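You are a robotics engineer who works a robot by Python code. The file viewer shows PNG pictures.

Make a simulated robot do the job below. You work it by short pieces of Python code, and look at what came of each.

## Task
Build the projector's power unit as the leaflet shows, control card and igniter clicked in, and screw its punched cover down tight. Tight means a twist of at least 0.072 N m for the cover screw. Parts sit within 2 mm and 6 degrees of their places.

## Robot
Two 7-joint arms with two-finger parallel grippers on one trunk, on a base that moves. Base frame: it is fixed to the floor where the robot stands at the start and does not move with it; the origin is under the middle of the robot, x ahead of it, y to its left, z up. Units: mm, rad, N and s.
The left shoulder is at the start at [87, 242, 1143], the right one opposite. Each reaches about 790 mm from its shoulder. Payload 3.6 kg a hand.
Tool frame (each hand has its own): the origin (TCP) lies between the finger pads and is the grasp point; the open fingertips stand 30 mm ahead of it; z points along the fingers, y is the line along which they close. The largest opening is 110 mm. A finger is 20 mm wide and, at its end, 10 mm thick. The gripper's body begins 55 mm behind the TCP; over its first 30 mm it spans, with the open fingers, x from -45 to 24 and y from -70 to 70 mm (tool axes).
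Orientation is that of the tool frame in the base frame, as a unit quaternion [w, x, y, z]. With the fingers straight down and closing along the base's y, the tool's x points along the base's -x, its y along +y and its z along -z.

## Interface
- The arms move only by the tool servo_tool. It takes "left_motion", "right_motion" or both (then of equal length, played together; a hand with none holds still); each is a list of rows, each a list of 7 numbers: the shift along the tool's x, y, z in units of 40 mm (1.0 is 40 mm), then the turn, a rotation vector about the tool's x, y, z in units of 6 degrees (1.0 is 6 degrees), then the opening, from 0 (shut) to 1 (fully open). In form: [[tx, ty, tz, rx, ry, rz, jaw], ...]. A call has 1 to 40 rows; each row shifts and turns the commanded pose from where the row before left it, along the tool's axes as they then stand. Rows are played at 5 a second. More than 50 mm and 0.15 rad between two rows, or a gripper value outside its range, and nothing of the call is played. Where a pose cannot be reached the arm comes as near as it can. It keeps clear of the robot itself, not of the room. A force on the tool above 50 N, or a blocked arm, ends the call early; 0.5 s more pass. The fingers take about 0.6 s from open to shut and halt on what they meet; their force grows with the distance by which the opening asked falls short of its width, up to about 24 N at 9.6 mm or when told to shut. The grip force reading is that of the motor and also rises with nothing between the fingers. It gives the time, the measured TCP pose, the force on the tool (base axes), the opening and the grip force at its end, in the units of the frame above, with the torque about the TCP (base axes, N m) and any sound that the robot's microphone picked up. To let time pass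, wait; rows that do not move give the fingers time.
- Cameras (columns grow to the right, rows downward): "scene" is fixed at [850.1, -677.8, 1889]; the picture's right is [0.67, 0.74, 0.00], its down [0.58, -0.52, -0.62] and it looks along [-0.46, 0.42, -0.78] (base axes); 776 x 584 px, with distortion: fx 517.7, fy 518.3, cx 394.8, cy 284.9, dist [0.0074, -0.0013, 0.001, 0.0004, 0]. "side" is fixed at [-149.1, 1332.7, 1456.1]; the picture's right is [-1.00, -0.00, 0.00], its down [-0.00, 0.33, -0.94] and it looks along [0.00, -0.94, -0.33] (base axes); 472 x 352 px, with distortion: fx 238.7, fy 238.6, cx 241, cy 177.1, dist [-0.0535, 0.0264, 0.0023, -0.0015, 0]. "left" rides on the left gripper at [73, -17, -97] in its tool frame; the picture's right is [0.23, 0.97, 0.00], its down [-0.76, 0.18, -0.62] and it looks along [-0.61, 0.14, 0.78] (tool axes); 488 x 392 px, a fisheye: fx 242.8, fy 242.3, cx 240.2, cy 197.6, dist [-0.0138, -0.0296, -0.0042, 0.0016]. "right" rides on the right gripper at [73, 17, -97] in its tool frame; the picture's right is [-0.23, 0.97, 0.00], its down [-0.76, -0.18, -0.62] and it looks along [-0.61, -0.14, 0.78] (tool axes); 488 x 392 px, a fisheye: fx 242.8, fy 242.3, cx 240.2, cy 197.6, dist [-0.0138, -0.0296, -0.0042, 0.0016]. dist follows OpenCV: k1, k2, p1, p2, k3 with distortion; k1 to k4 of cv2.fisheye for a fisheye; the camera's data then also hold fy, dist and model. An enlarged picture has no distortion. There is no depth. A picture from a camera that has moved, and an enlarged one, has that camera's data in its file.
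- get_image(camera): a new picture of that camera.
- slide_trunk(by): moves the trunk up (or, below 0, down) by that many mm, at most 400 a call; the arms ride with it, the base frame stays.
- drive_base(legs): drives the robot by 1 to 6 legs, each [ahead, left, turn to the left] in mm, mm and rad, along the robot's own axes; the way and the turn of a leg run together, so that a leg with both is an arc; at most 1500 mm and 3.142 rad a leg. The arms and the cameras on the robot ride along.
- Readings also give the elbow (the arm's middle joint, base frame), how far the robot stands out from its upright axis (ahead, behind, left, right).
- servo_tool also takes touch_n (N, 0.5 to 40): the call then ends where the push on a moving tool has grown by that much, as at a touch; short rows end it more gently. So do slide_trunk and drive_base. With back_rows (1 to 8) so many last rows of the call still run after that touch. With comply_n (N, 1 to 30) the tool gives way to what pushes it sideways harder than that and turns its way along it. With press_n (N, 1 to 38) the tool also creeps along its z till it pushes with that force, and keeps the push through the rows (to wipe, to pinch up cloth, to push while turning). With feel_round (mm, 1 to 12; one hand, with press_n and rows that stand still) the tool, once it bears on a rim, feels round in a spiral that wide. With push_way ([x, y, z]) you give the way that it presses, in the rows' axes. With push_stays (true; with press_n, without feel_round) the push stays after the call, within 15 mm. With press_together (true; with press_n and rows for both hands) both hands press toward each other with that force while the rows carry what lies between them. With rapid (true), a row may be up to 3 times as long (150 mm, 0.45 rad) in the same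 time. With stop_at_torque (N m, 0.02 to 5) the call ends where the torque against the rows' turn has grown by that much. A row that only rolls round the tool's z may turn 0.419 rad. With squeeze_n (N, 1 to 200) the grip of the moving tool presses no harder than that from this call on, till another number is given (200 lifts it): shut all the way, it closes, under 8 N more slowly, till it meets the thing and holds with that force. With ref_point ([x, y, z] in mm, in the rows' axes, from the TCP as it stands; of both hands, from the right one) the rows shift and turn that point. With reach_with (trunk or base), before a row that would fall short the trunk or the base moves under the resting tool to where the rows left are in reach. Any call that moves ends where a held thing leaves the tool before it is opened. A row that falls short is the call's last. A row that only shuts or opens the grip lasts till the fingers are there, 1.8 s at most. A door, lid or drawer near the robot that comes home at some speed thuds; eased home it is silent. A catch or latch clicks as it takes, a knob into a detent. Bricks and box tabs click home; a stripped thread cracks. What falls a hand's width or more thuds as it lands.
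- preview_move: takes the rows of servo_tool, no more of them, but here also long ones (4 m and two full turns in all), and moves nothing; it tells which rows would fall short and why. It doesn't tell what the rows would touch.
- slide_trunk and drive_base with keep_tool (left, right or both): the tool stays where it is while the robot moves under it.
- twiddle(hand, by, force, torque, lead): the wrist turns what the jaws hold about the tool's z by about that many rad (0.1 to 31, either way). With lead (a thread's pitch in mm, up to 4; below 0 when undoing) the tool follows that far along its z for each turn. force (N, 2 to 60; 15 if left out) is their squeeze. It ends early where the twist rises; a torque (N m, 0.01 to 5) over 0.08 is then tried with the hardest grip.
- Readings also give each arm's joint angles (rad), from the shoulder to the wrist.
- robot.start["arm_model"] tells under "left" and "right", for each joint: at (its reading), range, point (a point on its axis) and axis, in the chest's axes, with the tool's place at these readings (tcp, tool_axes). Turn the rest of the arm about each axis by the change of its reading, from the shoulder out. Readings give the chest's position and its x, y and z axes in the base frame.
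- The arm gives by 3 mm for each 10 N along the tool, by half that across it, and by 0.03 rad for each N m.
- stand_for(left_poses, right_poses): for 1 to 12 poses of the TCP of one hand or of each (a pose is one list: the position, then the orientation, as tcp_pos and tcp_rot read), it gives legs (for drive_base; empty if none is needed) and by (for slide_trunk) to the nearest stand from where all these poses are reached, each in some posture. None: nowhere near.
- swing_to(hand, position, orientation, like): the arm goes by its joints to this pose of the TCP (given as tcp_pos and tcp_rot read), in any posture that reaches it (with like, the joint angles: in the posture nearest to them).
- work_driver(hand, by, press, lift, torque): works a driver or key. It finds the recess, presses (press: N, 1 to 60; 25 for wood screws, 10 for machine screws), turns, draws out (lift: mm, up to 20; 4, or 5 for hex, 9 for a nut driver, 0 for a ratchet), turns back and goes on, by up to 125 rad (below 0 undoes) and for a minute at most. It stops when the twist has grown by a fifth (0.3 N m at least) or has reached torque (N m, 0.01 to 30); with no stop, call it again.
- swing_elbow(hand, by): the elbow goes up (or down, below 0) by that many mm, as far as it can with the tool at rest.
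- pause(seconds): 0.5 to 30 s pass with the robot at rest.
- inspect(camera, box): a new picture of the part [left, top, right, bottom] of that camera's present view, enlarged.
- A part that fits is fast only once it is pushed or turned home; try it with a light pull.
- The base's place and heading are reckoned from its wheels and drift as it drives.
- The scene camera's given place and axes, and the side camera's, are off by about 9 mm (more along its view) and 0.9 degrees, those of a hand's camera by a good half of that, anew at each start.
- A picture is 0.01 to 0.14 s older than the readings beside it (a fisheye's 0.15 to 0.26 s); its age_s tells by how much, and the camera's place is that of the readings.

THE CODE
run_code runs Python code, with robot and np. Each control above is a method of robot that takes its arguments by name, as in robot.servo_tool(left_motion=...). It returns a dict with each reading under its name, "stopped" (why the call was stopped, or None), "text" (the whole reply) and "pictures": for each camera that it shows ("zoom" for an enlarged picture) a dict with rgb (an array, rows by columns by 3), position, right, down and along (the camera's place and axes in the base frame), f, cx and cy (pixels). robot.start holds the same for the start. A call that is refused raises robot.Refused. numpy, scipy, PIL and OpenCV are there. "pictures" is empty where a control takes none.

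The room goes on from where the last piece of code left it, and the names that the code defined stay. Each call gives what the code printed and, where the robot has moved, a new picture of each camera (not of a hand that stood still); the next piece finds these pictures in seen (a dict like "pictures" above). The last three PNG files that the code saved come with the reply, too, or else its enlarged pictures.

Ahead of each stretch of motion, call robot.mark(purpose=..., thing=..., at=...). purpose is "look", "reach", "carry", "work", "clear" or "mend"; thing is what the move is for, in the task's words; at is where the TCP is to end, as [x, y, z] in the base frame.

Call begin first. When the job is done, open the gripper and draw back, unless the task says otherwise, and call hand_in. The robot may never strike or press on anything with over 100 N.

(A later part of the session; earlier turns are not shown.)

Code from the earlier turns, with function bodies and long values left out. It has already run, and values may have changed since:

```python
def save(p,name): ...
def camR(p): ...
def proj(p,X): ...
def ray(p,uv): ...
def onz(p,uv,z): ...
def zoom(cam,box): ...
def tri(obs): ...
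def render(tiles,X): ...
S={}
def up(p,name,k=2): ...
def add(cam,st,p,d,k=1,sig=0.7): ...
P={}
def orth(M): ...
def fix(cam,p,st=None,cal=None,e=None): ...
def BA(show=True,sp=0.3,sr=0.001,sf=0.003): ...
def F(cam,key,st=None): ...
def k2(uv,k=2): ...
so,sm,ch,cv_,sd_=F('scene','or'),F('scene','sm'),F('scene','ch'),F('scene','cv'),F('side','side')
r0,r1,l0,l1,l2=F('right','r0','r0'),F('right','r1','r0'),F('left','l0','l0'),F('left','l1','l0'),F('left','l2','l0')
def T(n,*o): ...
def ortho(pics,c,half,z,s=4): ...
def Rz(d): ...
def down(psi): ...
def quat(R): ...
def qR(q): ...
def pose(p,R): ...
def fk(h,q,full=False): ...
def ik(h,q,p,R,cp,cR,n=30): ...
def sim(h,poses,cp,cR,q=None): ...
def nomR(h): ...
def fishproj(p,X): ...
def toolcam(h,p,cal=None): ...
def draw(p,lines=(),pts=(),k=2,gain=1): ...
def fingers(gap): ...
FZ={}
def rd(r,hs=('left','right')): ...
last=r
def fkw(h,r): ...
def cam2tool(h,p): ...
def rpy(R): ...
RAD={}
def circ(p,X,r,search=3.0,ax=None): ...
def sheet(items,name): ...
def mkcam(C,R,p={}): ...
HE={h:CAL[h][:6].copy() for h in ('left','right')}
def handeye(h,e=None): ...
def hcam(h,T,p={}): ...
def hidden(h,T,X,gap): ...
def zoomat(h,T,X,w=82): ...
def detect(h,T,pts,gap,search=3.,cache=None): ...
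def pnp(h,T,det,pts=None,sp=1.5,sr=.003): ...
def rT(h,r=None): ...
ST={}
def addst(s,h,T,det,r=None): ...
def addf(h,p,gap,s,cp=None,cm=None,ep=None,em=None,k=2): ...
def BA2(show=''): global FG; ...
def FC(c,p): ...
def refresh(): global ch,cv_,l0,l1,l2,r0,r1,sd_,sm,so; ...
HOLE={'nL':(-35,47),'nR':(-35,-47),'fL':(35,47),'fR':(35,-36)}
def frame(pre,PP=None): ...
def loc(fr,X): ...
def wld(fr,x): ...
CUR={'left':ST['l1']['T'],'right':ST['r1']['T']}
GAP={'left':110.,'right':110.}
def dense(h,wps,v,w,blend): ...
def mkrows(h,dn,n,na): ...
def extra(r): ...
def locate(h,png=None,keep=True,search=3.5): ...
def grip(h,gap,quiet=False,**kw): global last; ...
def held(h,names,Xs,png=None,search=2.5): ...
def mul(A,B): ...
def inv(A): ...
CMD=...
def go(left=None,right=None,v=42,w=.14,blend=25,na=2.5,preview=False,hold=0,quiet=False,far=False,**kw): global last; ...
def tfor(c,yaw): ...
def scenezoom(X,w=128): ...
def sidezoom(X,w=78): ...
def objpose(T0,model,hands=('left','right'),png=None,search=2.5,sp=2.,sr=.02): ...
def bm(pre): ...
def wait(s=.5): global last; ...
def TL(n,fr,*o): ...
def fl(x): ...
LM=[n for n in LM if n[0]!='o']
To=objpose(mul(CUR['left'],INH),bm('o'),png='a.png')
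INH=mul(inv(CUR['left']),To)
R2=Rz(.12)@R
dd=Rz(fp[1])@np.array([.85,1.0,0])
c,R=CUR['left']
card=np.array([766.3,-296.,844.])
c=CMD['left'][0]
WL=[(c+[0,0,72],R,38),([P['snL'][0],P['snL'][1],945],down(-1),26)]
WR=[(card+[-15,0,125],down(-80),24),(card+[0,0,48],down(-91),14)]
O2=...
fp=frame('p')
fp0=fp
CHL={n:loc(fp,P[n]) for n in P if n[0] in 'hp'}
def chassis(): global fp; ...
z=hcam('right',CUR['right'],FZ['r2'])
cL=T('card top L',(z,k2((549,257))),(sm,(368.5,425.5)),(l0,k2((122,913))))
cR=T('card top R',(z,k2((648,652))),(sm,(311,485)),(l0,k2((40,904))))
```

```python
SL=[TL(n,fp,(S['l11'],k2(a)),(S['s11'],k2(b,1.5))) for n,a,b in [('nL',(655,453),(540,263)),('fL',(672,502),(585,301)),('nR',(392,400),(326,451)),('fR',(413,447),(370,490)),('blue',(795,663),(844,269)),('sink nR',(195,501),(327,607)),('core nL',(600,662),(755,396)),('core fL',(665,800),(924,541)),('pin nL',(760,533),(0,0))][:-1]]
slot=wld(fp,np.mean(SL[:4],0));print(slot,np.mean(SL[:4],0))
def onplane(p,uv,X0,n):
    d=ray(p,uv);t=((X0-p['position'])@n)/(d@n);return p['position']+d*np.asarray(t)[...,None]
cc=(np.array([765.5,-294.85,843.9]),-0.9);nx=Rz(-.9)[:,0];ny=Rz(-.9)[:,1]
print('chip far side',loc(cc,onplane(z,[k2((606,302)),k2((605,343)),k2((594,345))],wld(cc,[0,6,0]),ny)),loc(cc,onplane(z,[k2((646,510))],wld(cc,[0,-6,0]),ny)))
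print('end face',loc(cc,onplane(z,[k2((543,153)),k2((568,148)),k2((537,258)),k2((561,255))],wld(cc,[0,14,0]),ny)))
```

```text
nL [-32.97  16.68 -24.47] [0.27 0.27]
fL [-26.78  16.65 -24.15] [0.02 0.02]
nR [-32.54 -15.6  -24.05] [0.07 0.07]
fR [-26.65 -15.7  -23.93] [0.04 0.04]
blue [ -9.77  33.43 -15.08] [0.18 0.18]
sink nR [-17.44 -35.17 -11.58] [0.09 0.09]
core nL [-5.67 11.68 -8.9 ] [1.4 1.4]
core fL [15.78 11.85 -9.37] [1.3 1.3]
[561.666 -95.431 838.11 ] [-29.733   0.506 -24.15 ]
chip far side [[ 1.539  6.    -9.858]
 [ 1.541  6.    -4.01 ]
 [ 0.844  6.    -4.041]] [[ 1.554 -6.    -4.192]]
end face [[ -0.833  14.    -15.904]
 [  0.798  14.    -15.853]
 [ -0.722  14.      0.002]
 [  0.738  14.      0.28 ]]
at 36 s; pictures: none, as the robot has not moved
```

```python
g=wld(cc,[0,0,21.]);Rg=down(-90.9)
go(right=[(g+[0,0,12],Rg,8)],v=8,na=2,hold=3)
locate('right')
e=g-CUR['right'][0];print(e)
if np.abs(e[:2]).max()<1.3 and last['right_finger_gap']<9.5:
    go(right=[(g-np.r_[e[:2]*.3,0],Rg,8)],v=5,na=2,hold=3)
    locate('right')
up(zoomat('right',CUR['right'],g+[0,0,-26]),'a.png')
```

```text
t 38.3 stopped None
right [766.2, -294.4, 877.6] rpy [  0.08   0.08 -90.97] F [0.1, 0.2, 0.8] T [-0.01, 0.01, 0.0] gap 8.0 gf 0.1 q [1.562, 0.684, -1.525, 1.644, -2.295, 1.813, -1.152]
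  > left_mean force: [0.0, 0.03, -0.19]
  > right_mean force: [-0.01, 0.15, 0.07]
  > right joints allow a turn about the tool's z of: [4.538, -1.92]
right seen at [ 766.78 -294.22  877.05] [  0.11   0.13 -91.05] n 10 res 0.17 sd [0.08 0.09 0.31] | vs plan [1.28 0.63 0.15] [ 0.11  0.13 -0.15] | vs reading [ 0.6  0.2 -0.5]
station r13
[ -1.285  -0.626 -12.152]
t 40.0 stopped None
right [767.2, -292.9, 865.4] rpy [ -0.25  -0.24 -91.14] F [0.0, 0.2, 0.4] T [-0.01, 0.04, 0.01] gap 8.0 gf 0.1 q [1.518, 0.674, -1.506, 1.63, -2.334, 1.808, -1.154]
  > left_mean force: [0.19, -0.54, -0.08]
  > right_mean force: [-0.38, -0.25, -0.36]
  > right joints allow a turn about the tool's z of: [4.363, -1.92]
right seen at [ 766.73 -293.51  864.82] [ -0.27  -0.18 -91.05] n 7 res 0.21 sd [0.08 0.08 0.3 ] | vs plan [ 0.84  1.15 -0.08] [-0.27 -0.18 -0.15] | vs reading [-0.5 -0.6 -0.6]
station r14
at 40 s; pictures: scene, right, side, a.png
```

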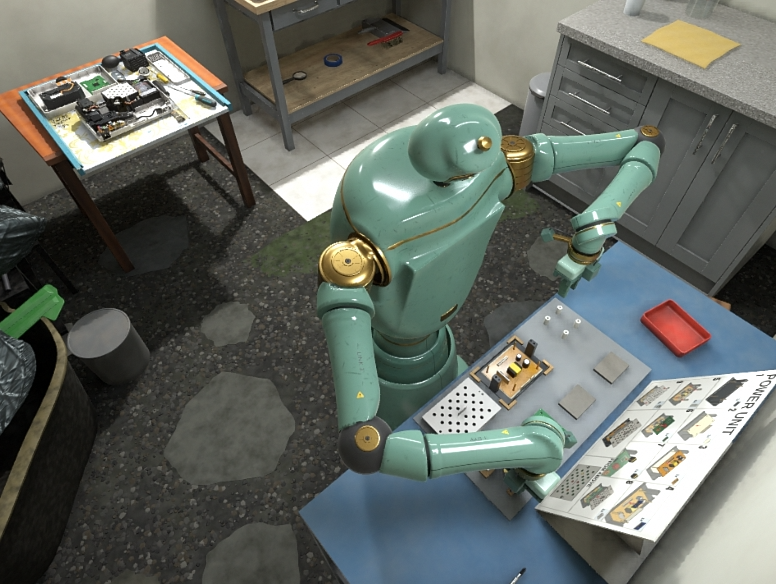

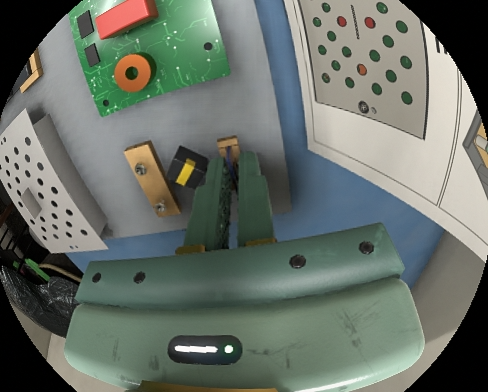

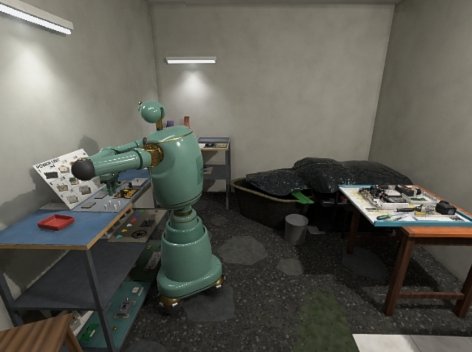

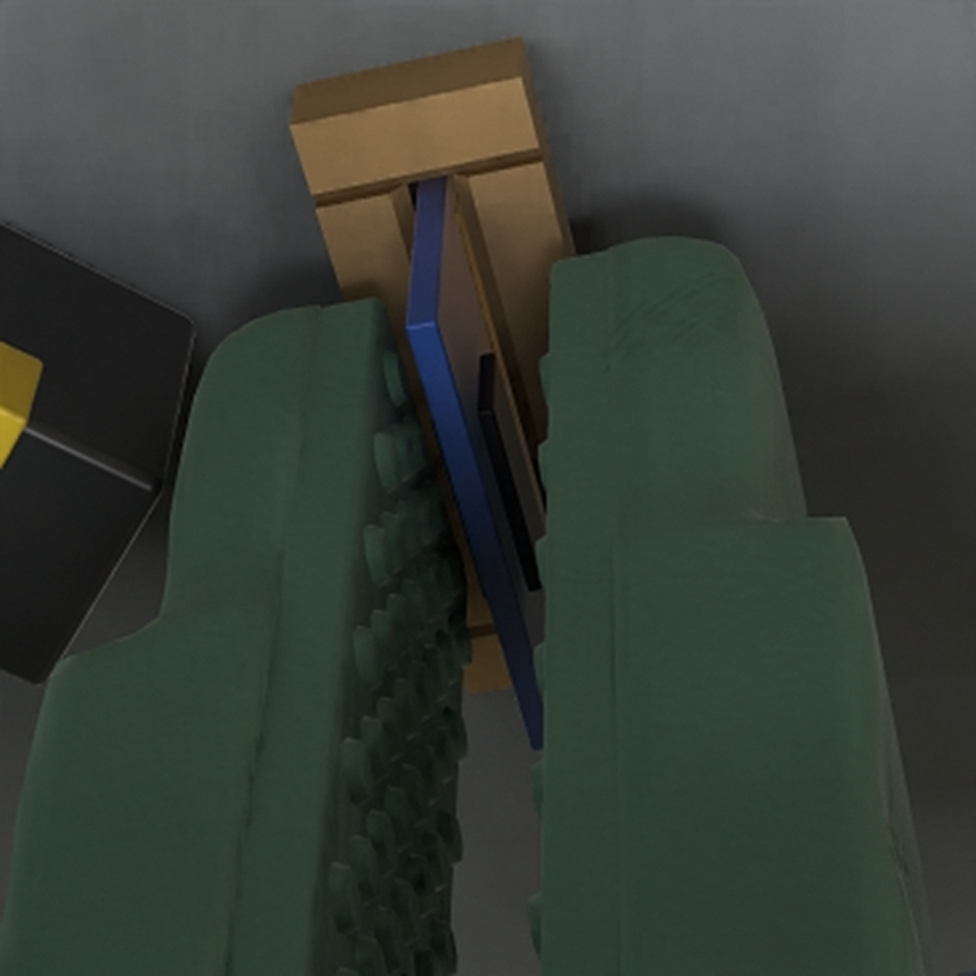

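```python
c,R=CUR['right'];dl=R.T@np.array([-.9,0,0])/40
last=robot.servo_tool(right_motion=[fl(dl)+[0,0,0,8/110],[0,0,0,0,0,0,0],[0,0,0,0,0,0,0]]);GAP['right']=0;rd(last,('right',));extra(last)
CMD['right']=(CMD['right'][0]+[-.9,0,0],CMD['right'][1])
locate('right');print(CMD['right'][0],rpy(CMD['right'][1]))
z=zoomat('right',CUR['right'],g+[0,0,-26]);up(z,'a.png')
```

```text
t 40.7 stopped None
right [766.5, -293.0, 865.0] rpy [ -0.25  -0.24 -91.14] F [-0.2, -0.3, -0.2] T [0.01, 0.01, 0.02] gap 2.2 gf 24.3 q [1.518, 0.675, -1.506, 1.635, -2.334, 1.81, -1.152]
  > left_mean force: [-0.05, 0.14, 0.08]
  > right_mean force: [-0.17, -0.16, -0.09]
  > right joints allow a turn about the tool's z of: [4.363, -1.92]
right seen at [ 765.8  -293.65  865.26] [ -0.26  -0.17 -91.06] n 7 res 0.18 sd [0.08 0.08 0.3 ] | vs plan [-0.93 -0.14  0.44] [ 0.01  0.01 -0.01] | vs reading [-0.7 -0.7  0.3]
station r15
[ 766.534 -294.838  864.465] [ -0.03  -0.31 -91.04]
at 41 s; pictures: scene, right, side, a.png
```

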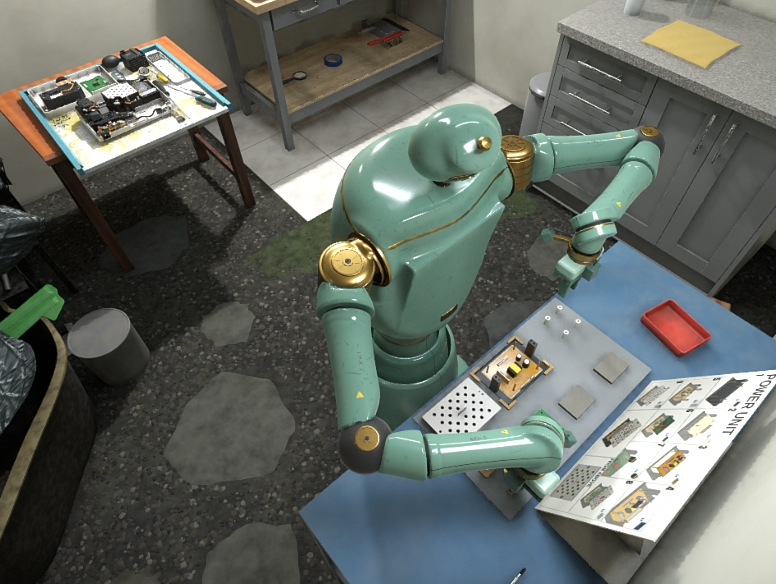

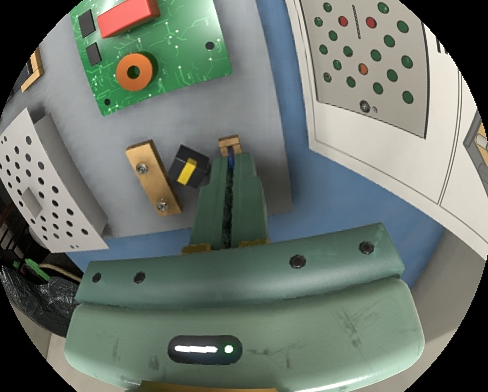

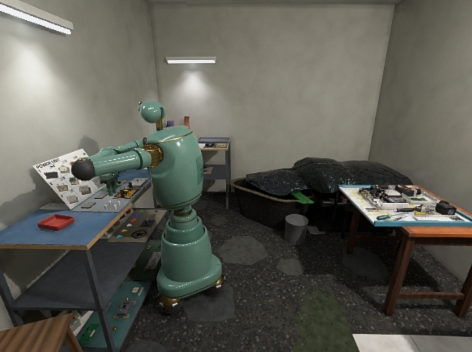

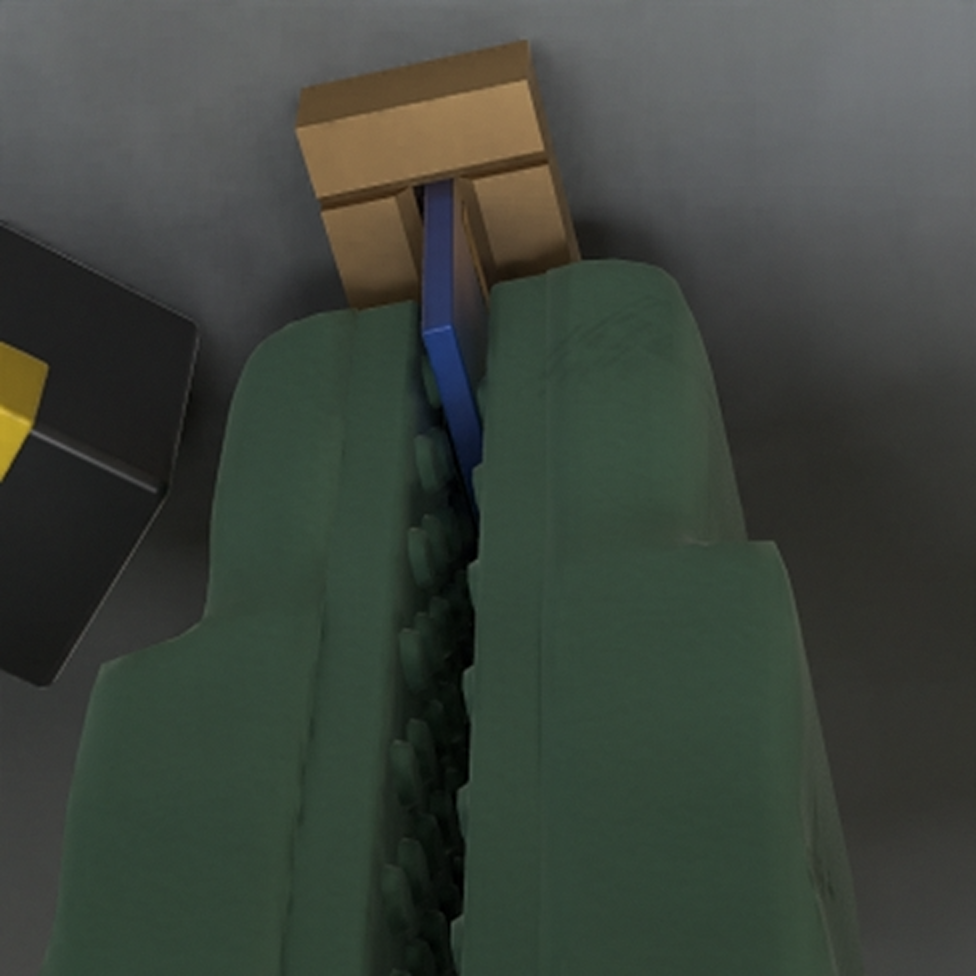

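```python
INH=mul(inv(CUR['right']),(np.array([765.85,-294.85,824.9]),Rz(-1.06)))
tg=tfor(slot+[0,0,4],fp[1]);print(tg[0],rpy(tg[1]))
robot.mark(purpose='carry',thing='control card',at=fl(tg[0]-[0,0,10]))
c=CMD['right'][0]
W=[([c[0],c[1],930],None),([tg[0][0],tg[0][1],945],tg[1]),(tg[0],tg[1])]
go(right=W,far=True,v=32,blend=25,na=3.5,preview=True)
go(right=W,far=True,v=32,blend=25,na=3.5,hold=3)
locate('right','c.png');locate('left',keep=False)
def box(Tq,lo,hi):
    C=np.array([[x,y,z] for x in(lo[0],hi[0]) for y in(lo[1],hi[1]) for z in(lo[2],hi[2])],float)@Tq[1].T+Tq[0]
    return [[C[i],C[j]] for i in range(8) for j in range(i) if bin(i^j).count('1')==1]
Tc=mul(CUR['right'],INH);print(loc(fp,Tc[0])-loc(fp,slot))
L=box(Tc,(-.8,-14,0),(.8,14,19))+box((slot,Rz(fp[1])),(-3,-16.1,0),(3,16.1,0))
za=zoomat('right',CUR['right'],slot+[0,0,5],60);zb=zoomat('left',CUR['left'],slot+[0,0,5],36)
save(draw(za,L,gain=1.5),'a.png');save(draw(zb,L,gain=1.5),'b.png')
```

```text
[561.611 -94.234 882.47 ] [ -0.26  -0.17 -90.85]
16 every row is in reach
t 44.6 stopped None
right [559.7, -94.1, 884.1] rpy [ -0.41  -0.24 -90.65] F [0.3, -1.1, -0.2] T [0.03, -0.02, 0.05] gap 2.2 gf 23.9 q [1.471, 0.201, -1.564, 2.094, -2.539, 2.065, -0.37]
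  > left_mean force: [0.09, 0.03, -0.53]
  > right_mean force: [0.08, 0.16, -0.03]
  > right joints allow a turn about the tool's z of: [3.665, -2.967]
right seen at [560.   -93.52 884.03] [ -0.41  -0.24 -90.65] n 1 res 0.03 sd [0.29 0.31 1.47] | vs plan [-1.61  0.71  1.56] [-0.15 -0.07  0.2 ] | vs reading [ 0.3  0.6 -0.1]
station r16
left seen at [561.48 119.35 945.76] [ 0.2   0.15 -0.86] n 5 res 0.14 sd [0.24 0.24 0.29] | vs plan [ 0.02  0.31 -0.04] [-0.1  -0.   -0.11] | vs reading [0.1 0.1 0.2]
[-1.566  0.586  5.566]
at 45 s; pictures: scene, right, side, c.png, a.png, b.png
```

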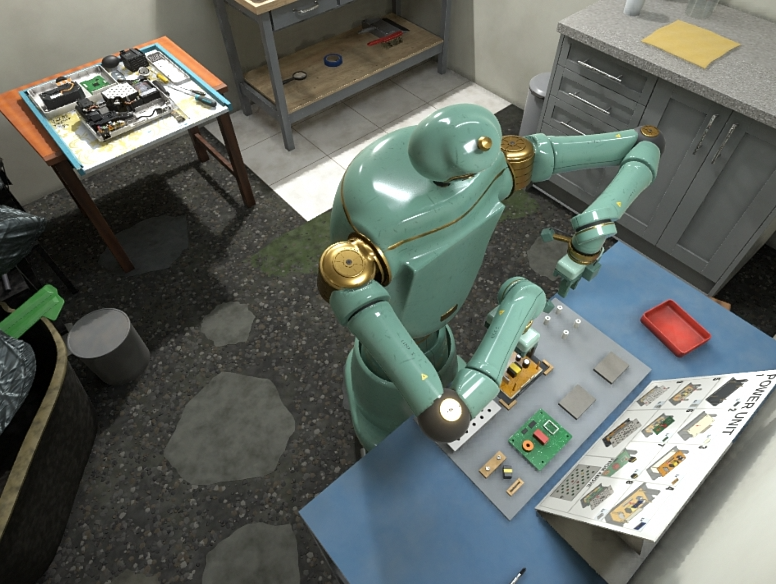

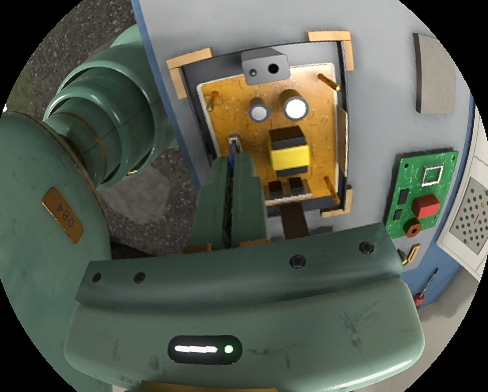

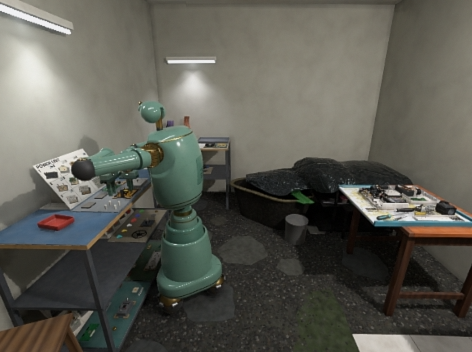

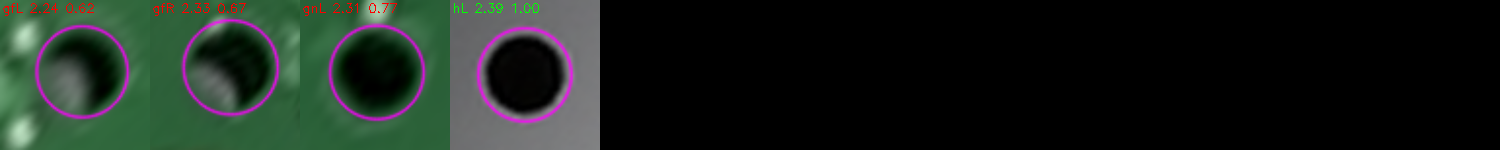

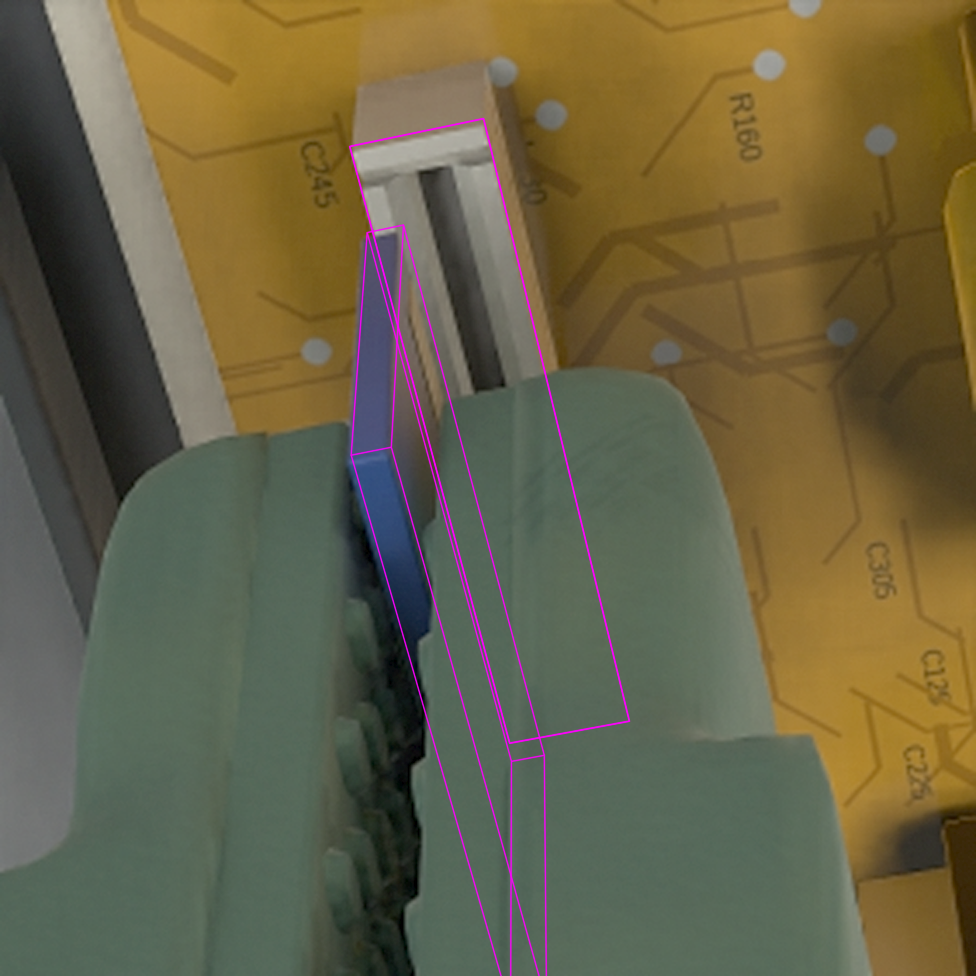

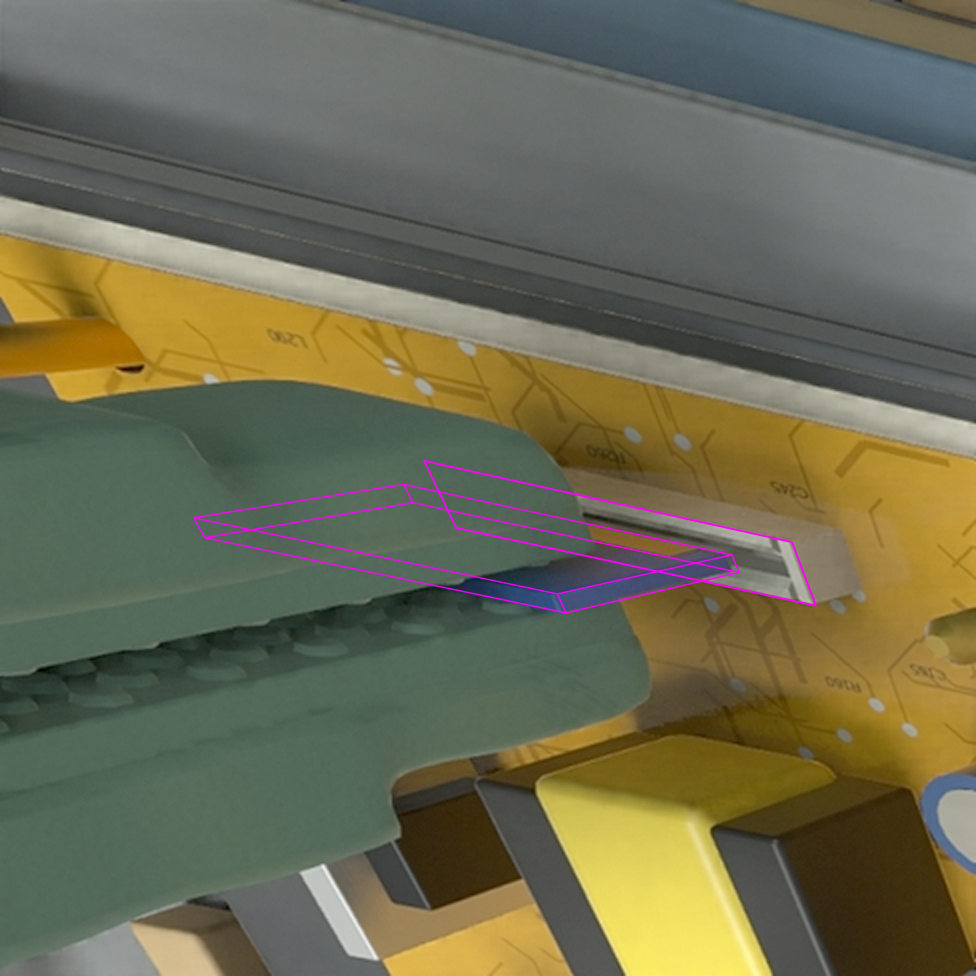

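```python
for n,x,r_ in (('kb',[-9.8,33.5,-15.05],4.3),('kk',[12.3,33.6,-12.05],5.6)):
    d=circ(S['s11'],wld(fp,x),r_,1.);P[n]=d['X'];RAD[n]=d['r'];print(n,loc(fp,d['X']),d['r'],d['ok']);LM.append(n)
O2=[o for o in O2 if o[0]!='r16'];ST.pop('r16')
locate('right',keep=False);e=mul(CUR['right'],INH)[0]-slot;print(e)
c,R=CUR['right']
go(right=[(c-e*[.85,.85,1]+[0,0,1.2],Rz(-.15)@R)],v=2.5,na=1.5,hold=3)
locate('right',keep=False);Tc=mul(CUR['right'],INH);print(Tc[0]-slot)
L=box(Tc,(-.8,-14,0),(.8,14,19))+box((slot,Rz(fp[1])),(-3,-16.1,0),(3,16.1,0))
save(draw(zoomat('right',CUR['right'],slot+[0,0,5],60),L,gain=1.5),'a.png')
```

```text
kb [ -9.671  33.548 -15.05 ] 4.437550625201192 1.0
kk [ 12.323  33.513 -12.05 ] 5.936898029953645 1.0
right seen at [560.15 -93.61 883.38] [ -0.38  -0.27 -90.61] n 3 res 0.24 sd [0.2  0.26 0.89] | vs plan [ 0.15 -0.09 -0.66] [ 0.02 -0.03  0.04] | vs reading [ 0.5  0.5 -0.7]
[-1.388  0.535  4.91 ]
t 46.1 stopped None
right [560.0, -93.3, 878.5] rpy [ -0.41  -0.24 -90.65] F [0.2, -0.5, 0.2] T [0.01, -0.03, 0.01] gap 2.2 gf 23.8 q [1.463, 0.206, -1.573, 2.091, -2.545, 2.053, -0.37]
  > left_mean force: [-0.12, 0.43, -0.15]
  > right_mean force: [-0.02, -0.08, 0.3]
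  > right joints allow a turn about the tool's z of: [3.491, -2.967]
right seen at [560.93 -94.74 878.63] [ -0.4   -0.31 -90.68] n 4 res 0.26 sd [0.15 0.2  0.56] | vs plan [-0.4  -0.67 -1.04] [-0.02 -0.04  0.08] | vs reading [ 0.9 -1.4  0.1]
[-0.581 -0.601  0.165]
at 46 s; pictures: scene, right, side, a.png
```

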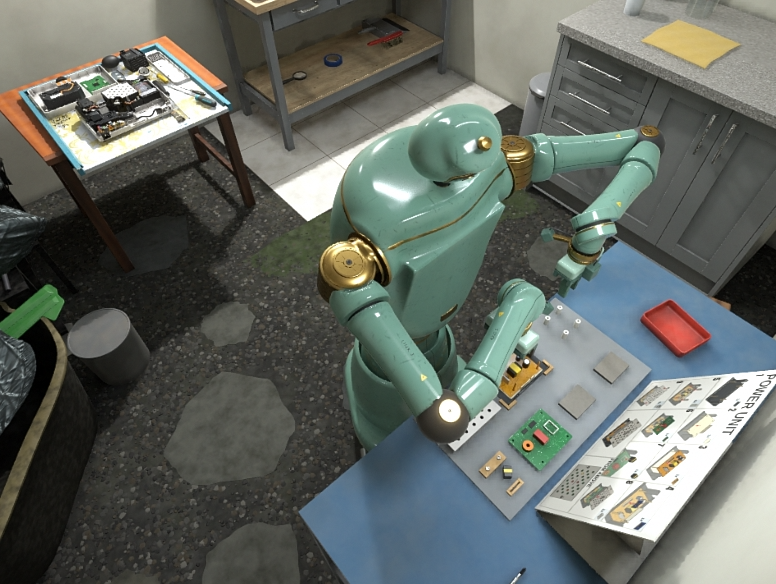

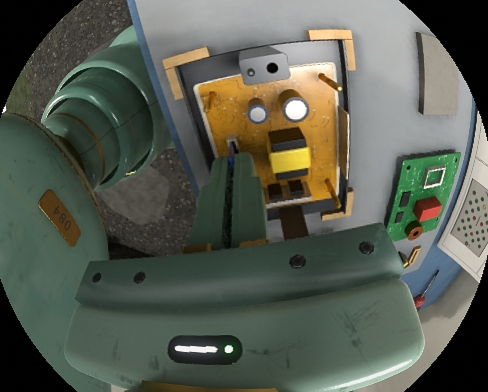

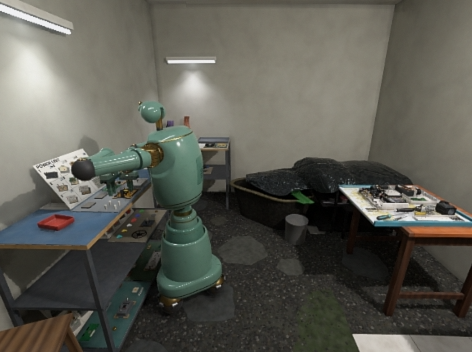

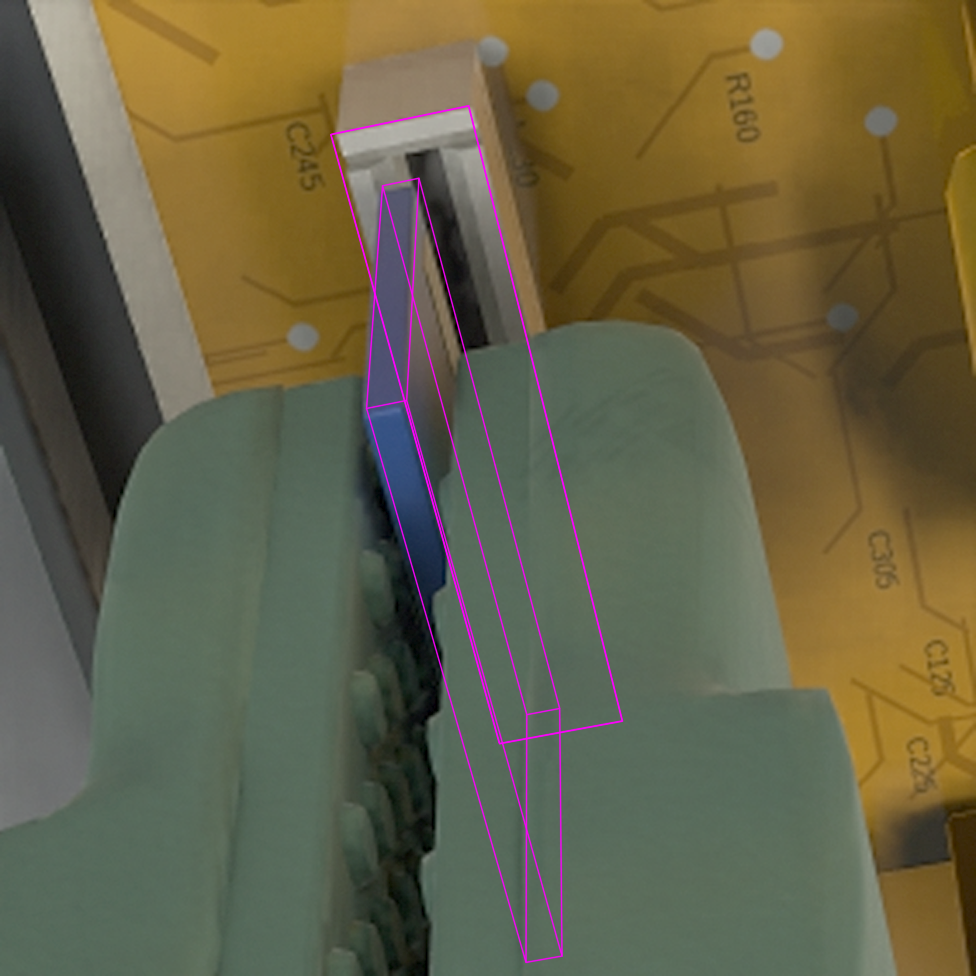

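```python
def steps(h,ds,gap=None,**kw):
    global last
    c,R=CUR[h];g_=(GAP[h] if gap is None else gap)/110
    last=robot.servo_tool(**{h+'_motion':[fl(R.T@np.array(d,float)/40)+[0,0,0,g_] for d in ds]},**kw);GAP[h]=g_*110
    tot=np.sum(ds,0);CUR[h]=(c+tot,R);CMD[h]=(CMD[h][0]+tot,CMD[h][1])
    if last['stopped'] or 'press_n' in kw: CUR[h]=CMD[h]=rT(h)
    rd(last,(h,));extra(last)
robot.mark(purpose='work',thing='control card',at=fl(CUR['right'][0]-[0,0,6.5]))
steps('right',[[.55,.65,-.2],[.1,.1,-.6]]+[[0,0,-.9]]*8,touch_n=7)
wait();extra(last)
locate('right',keep=False);Tc=mul(CUR['right'],INH);print(Tc[0]-slot)
L=box(Tc,(-.8,-14,0),(.8,14,19))+box((slot,Rz(fp[1])),(-3,-16.1,0),(3,16.1,0))
save(draw(zoomat('right',CUR['right'],slot+[0,0,5],60),L,gain=1.5),'a.png')
```

```text
t 48.6 stopped None
right [561.7, -93.6, 872.1] rpy [ -0.41  -0.24 -90.65] F [2.5, -2.8, 2.8] T [0.0, -0.05, 0.01] gap 2.2 gf 24.0 q [1.463, 0.204, -1.593, 2.084, -2.541, 2.025, -0.354]
  > right joints allow a turn about the tool's z of: [3.491, -2.967]
  > heard: snap
  > left_mean force: [0.01, -0.12, -0.22]
  > right_mean force: [2.1, -2.45, 3.8]
right seen at [561.58 -94.69 872.04] [ -0.42  -0.41 -90.49] n 3 res 1.10 sd [0.23 0.27 0.84] | vs plan [-0.   -0.7   1.41] [-0.01 -0.1   0.19] | vs reading [-0.1 -1.2 -0.1]
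[ 0.139 -0.561 -6.424]
at 49 s; pictures: scene, right, side, a.png
```

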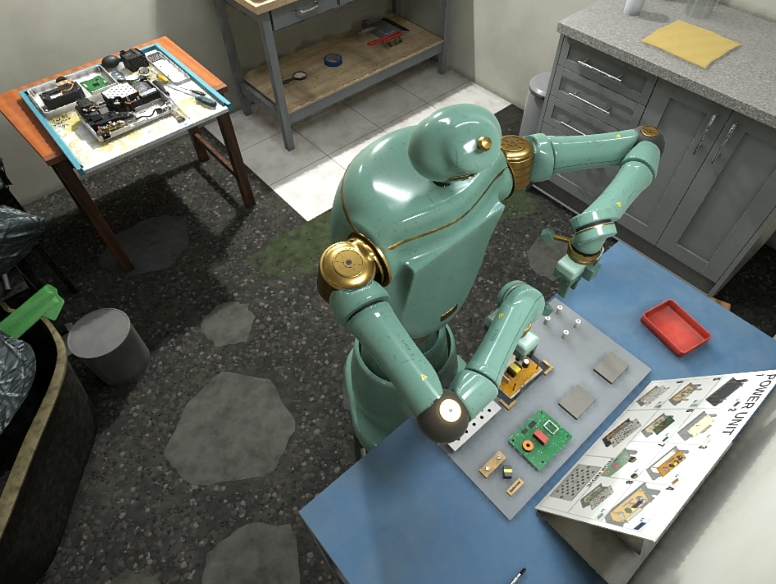

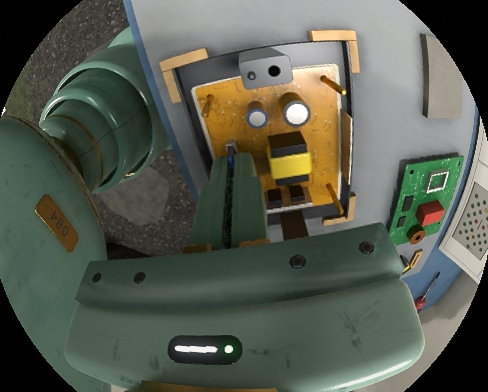

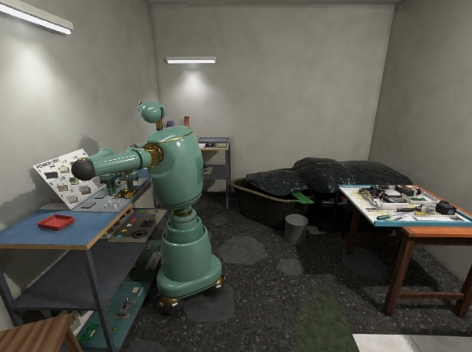

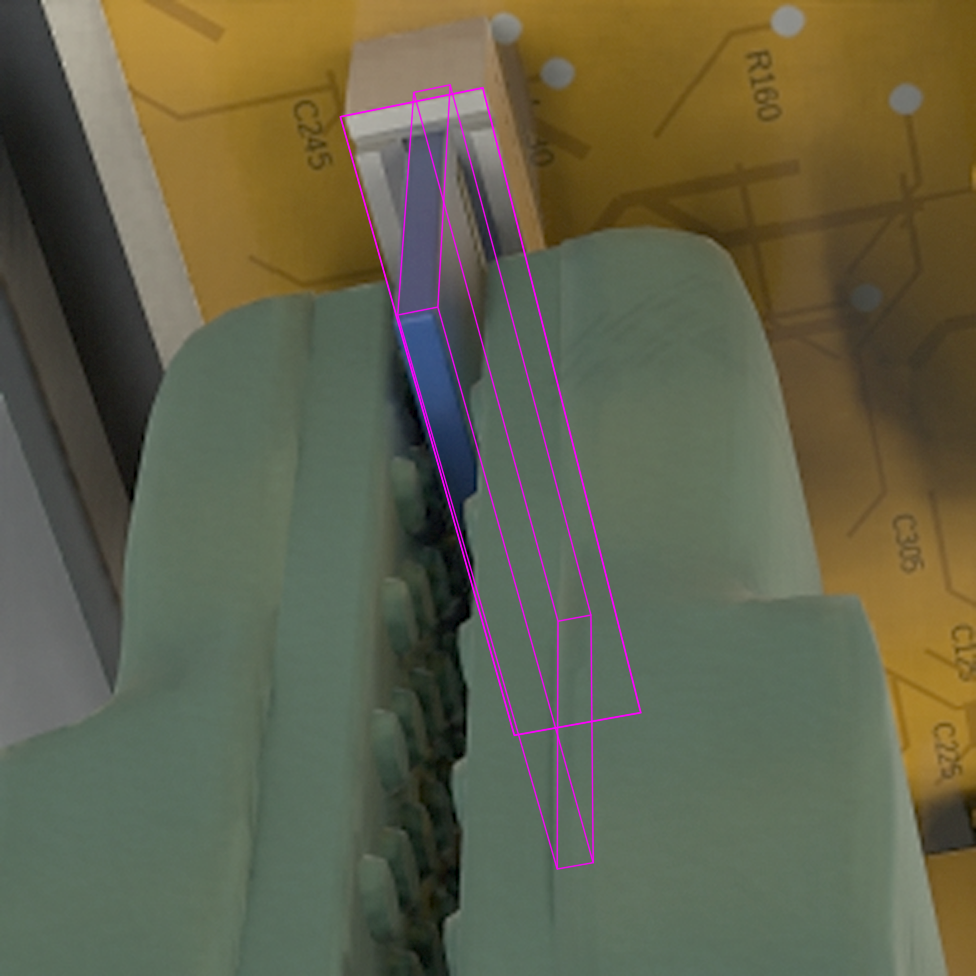

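```python
steps('right',[[0,0,-.8],[0,0,-.8],[0,0,0],[0,0,0],[0,0,0]])
steps('right',[[0,0,1.4],[0,0,1.4],[0,0,1.2],[0,0,0],[0,0,0],[0,0,0]])
save(draw(zoomat('right',CUR['right'],slot+[0,0,5],60),[],gain=1.5),'a.png')
Tq=(slot+[0,0,-6.6],Rz(fp[1]))
save(draw(zoomat('left',CUR['left'],slot+[0,0,5],36),box(Tq,(-.8,-14,0),(.8,14,19))+box((slot,Rz(fp[1])),(-3,-16.1,0),(3,16.1,0)),gain=1.5),'b.png')
```

```text
t 50.2 stopped None
right [561.7, -93.5, 872.1] rpy [ -0.49  -0.32 -90.65] F [1.9, -3.2, 8.8] T [0.0, -0.02, -0.02] gap 2.2 gf 23.6 q [1.464, 0.204, -1.595, 2.082, -2.541, 2.025, -0.356]
  > left_mean force: [0.29, -0.07, 0.0]
  > right_mean force: [1.58, -3.02, 10.36]
  > right joints allow a turn about the tool's z of: [3.491, -3.142]
t 51.5 stopped None
right [562.0, -93.6, 872.4] rpy [ -0.41  -0.08 -90.65] F [-1.2, -1.2, -0.8] T [-0.01, 0.01, -0.01] gap 2.2 gf 24.4 q [1.464, 0.206, -1.593, 2.084, -2.536, 2.023, -0.356]
  > left_mean force: [0.14, -0.18, 0.13]
  > right_mean force: [-0.35, -0.14, -0.49]
  > right joints allow a turn about the tool's z of: [3.491, -2.967]
at 52 s; pictures: scene, side, a.png, b.png
```

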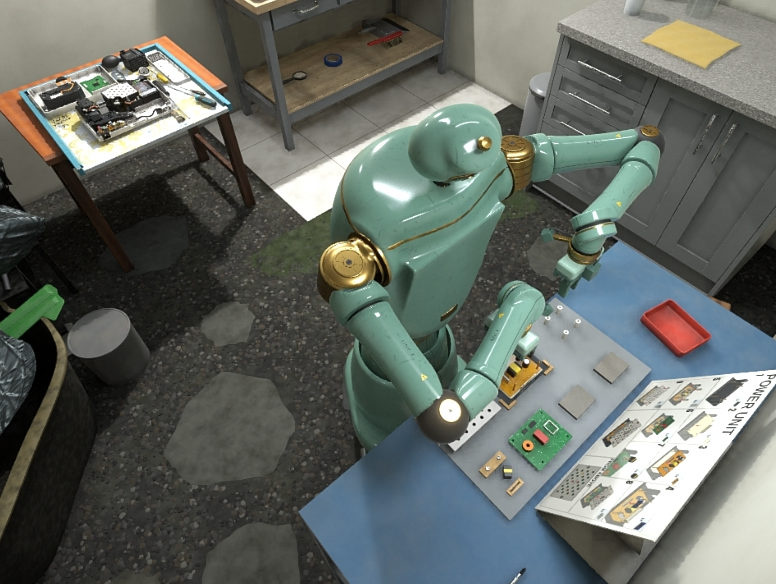

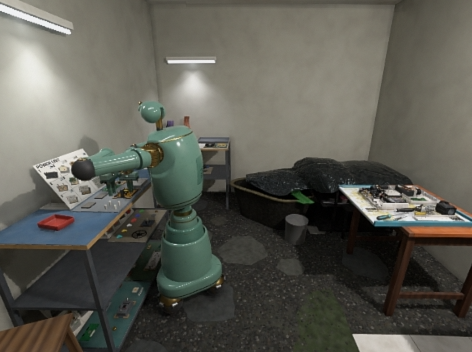

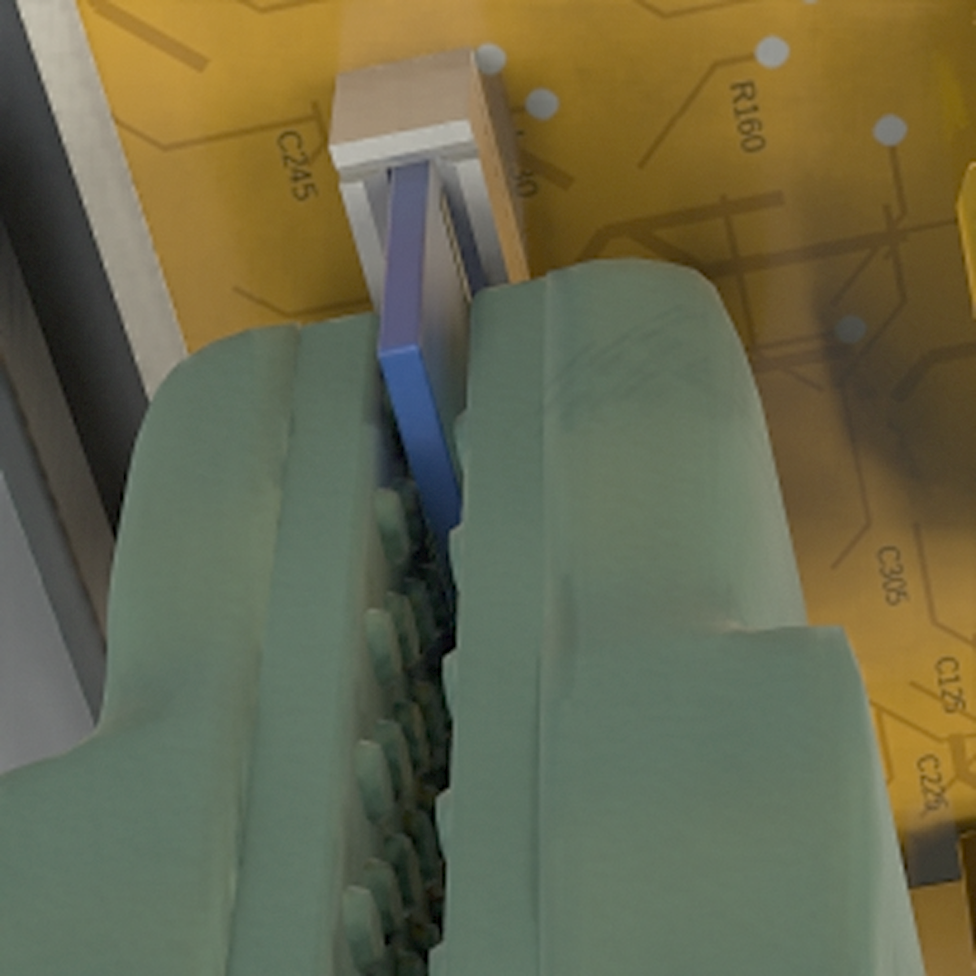

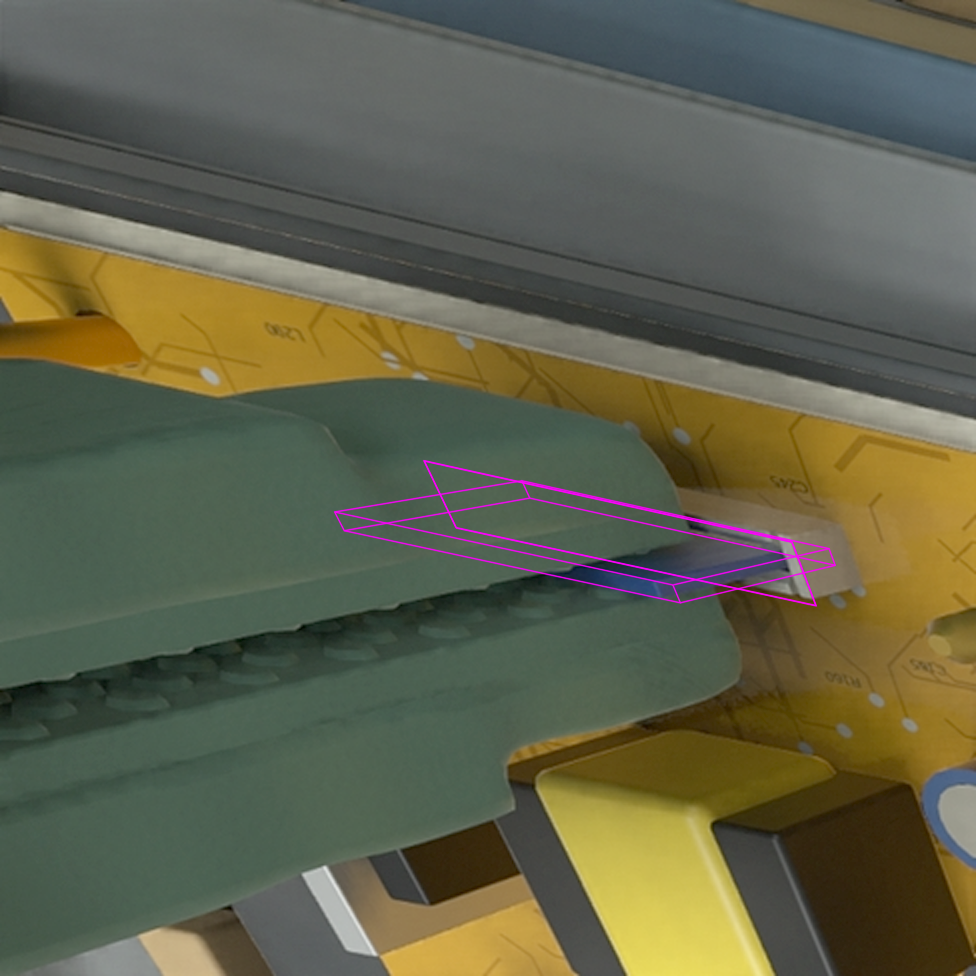

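```python
c,R=CUR['right']=CMD['right']=(np.array([561.6,-94.3,872.8]),CUR['right'][1])
robot.mark(purpose='clear',thing='control card',at=fl(c+[0,0,60]))
grip('right',12,quiet=True)
ig=np.array([736.3,-285.3,843.6])
g=P['snL']+[-2,0,19.3]
robot.mark(purpose='reach',thing='spacer',at=fl(g))
WR=[(c+[0,0,72],R,14),(ig+[0,0,92],down(-135.5),34)];WL=[(g,down(-1),24)]
go(left=WL,right=WR,far=True,preview=True)
go(left=WL,right=WR,far=True,v=36,blend=28,hold=3,na=3)
chassis();locate('left','a.png');locate('right','b.png')
up(scenezoom(wld(fp,[0,0,-30]),90),'c.png',1.5)
```

```text
11 every row is in reach
t 55.4 stopped None
left [560.2, 119.5, 871.2] rpy [-0.11  0.   -0.69] F [0.3, 0.9, 1.1] T [0.01, 0.02, -0.02] gap 23.1 gf 0.1 q [1.613, 1.047, -1.761, 2.471, 1.799, -1.724, 1.958]
right [733.6, -286.4, 934.4] rpy [   0.21    0.7  -136.21] F [0.2, -0.4, 0.1] T [-0.03, -0.03, 0.02] gap 33.5 gf 0.0 q [1.567, 0.726, -1.372, 1.813, -2.379, 2.061, -0.386]
  > left_mean force: [-0.17, -0.23, 0.06]
  > right_mean force: [-0.34, 0.09, -0.21]
  > left joints allow a turn about the tool's z of: [5.061, -1.047]
  > right joints allow a turn about the tool's z of: [3.665, -2.793]
chassis 2 [591.28 -96.28 862.26] -0.88 moved [-0.4   0.32  0.  ]
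left seen at [559.03 119.93 872.11] [ 0.16 -0.14 -0.59] n 4 res 1.00 sd [0.19 0.08 0.29] | vs plan [-1.19  1.21  3.16] [ 0.16 -0.14  0.41] | vs reading [-1.2  0.4  0.9]
station l17
right seen at [ 733.52 -287.05  934.41] [   0.2     0.68 -136.1 ] n 10 res 0.44 sd [0.15 0.13 0.26] | vs plan [-2.78 -1.75 -1.19] [ 0.19  0.68 -0.6 ] | vs reading [-0.1 -0.7  0. ]
station r18
at 55 s; pictures: scene, right, left, side, a.png, b.png, c.png
```

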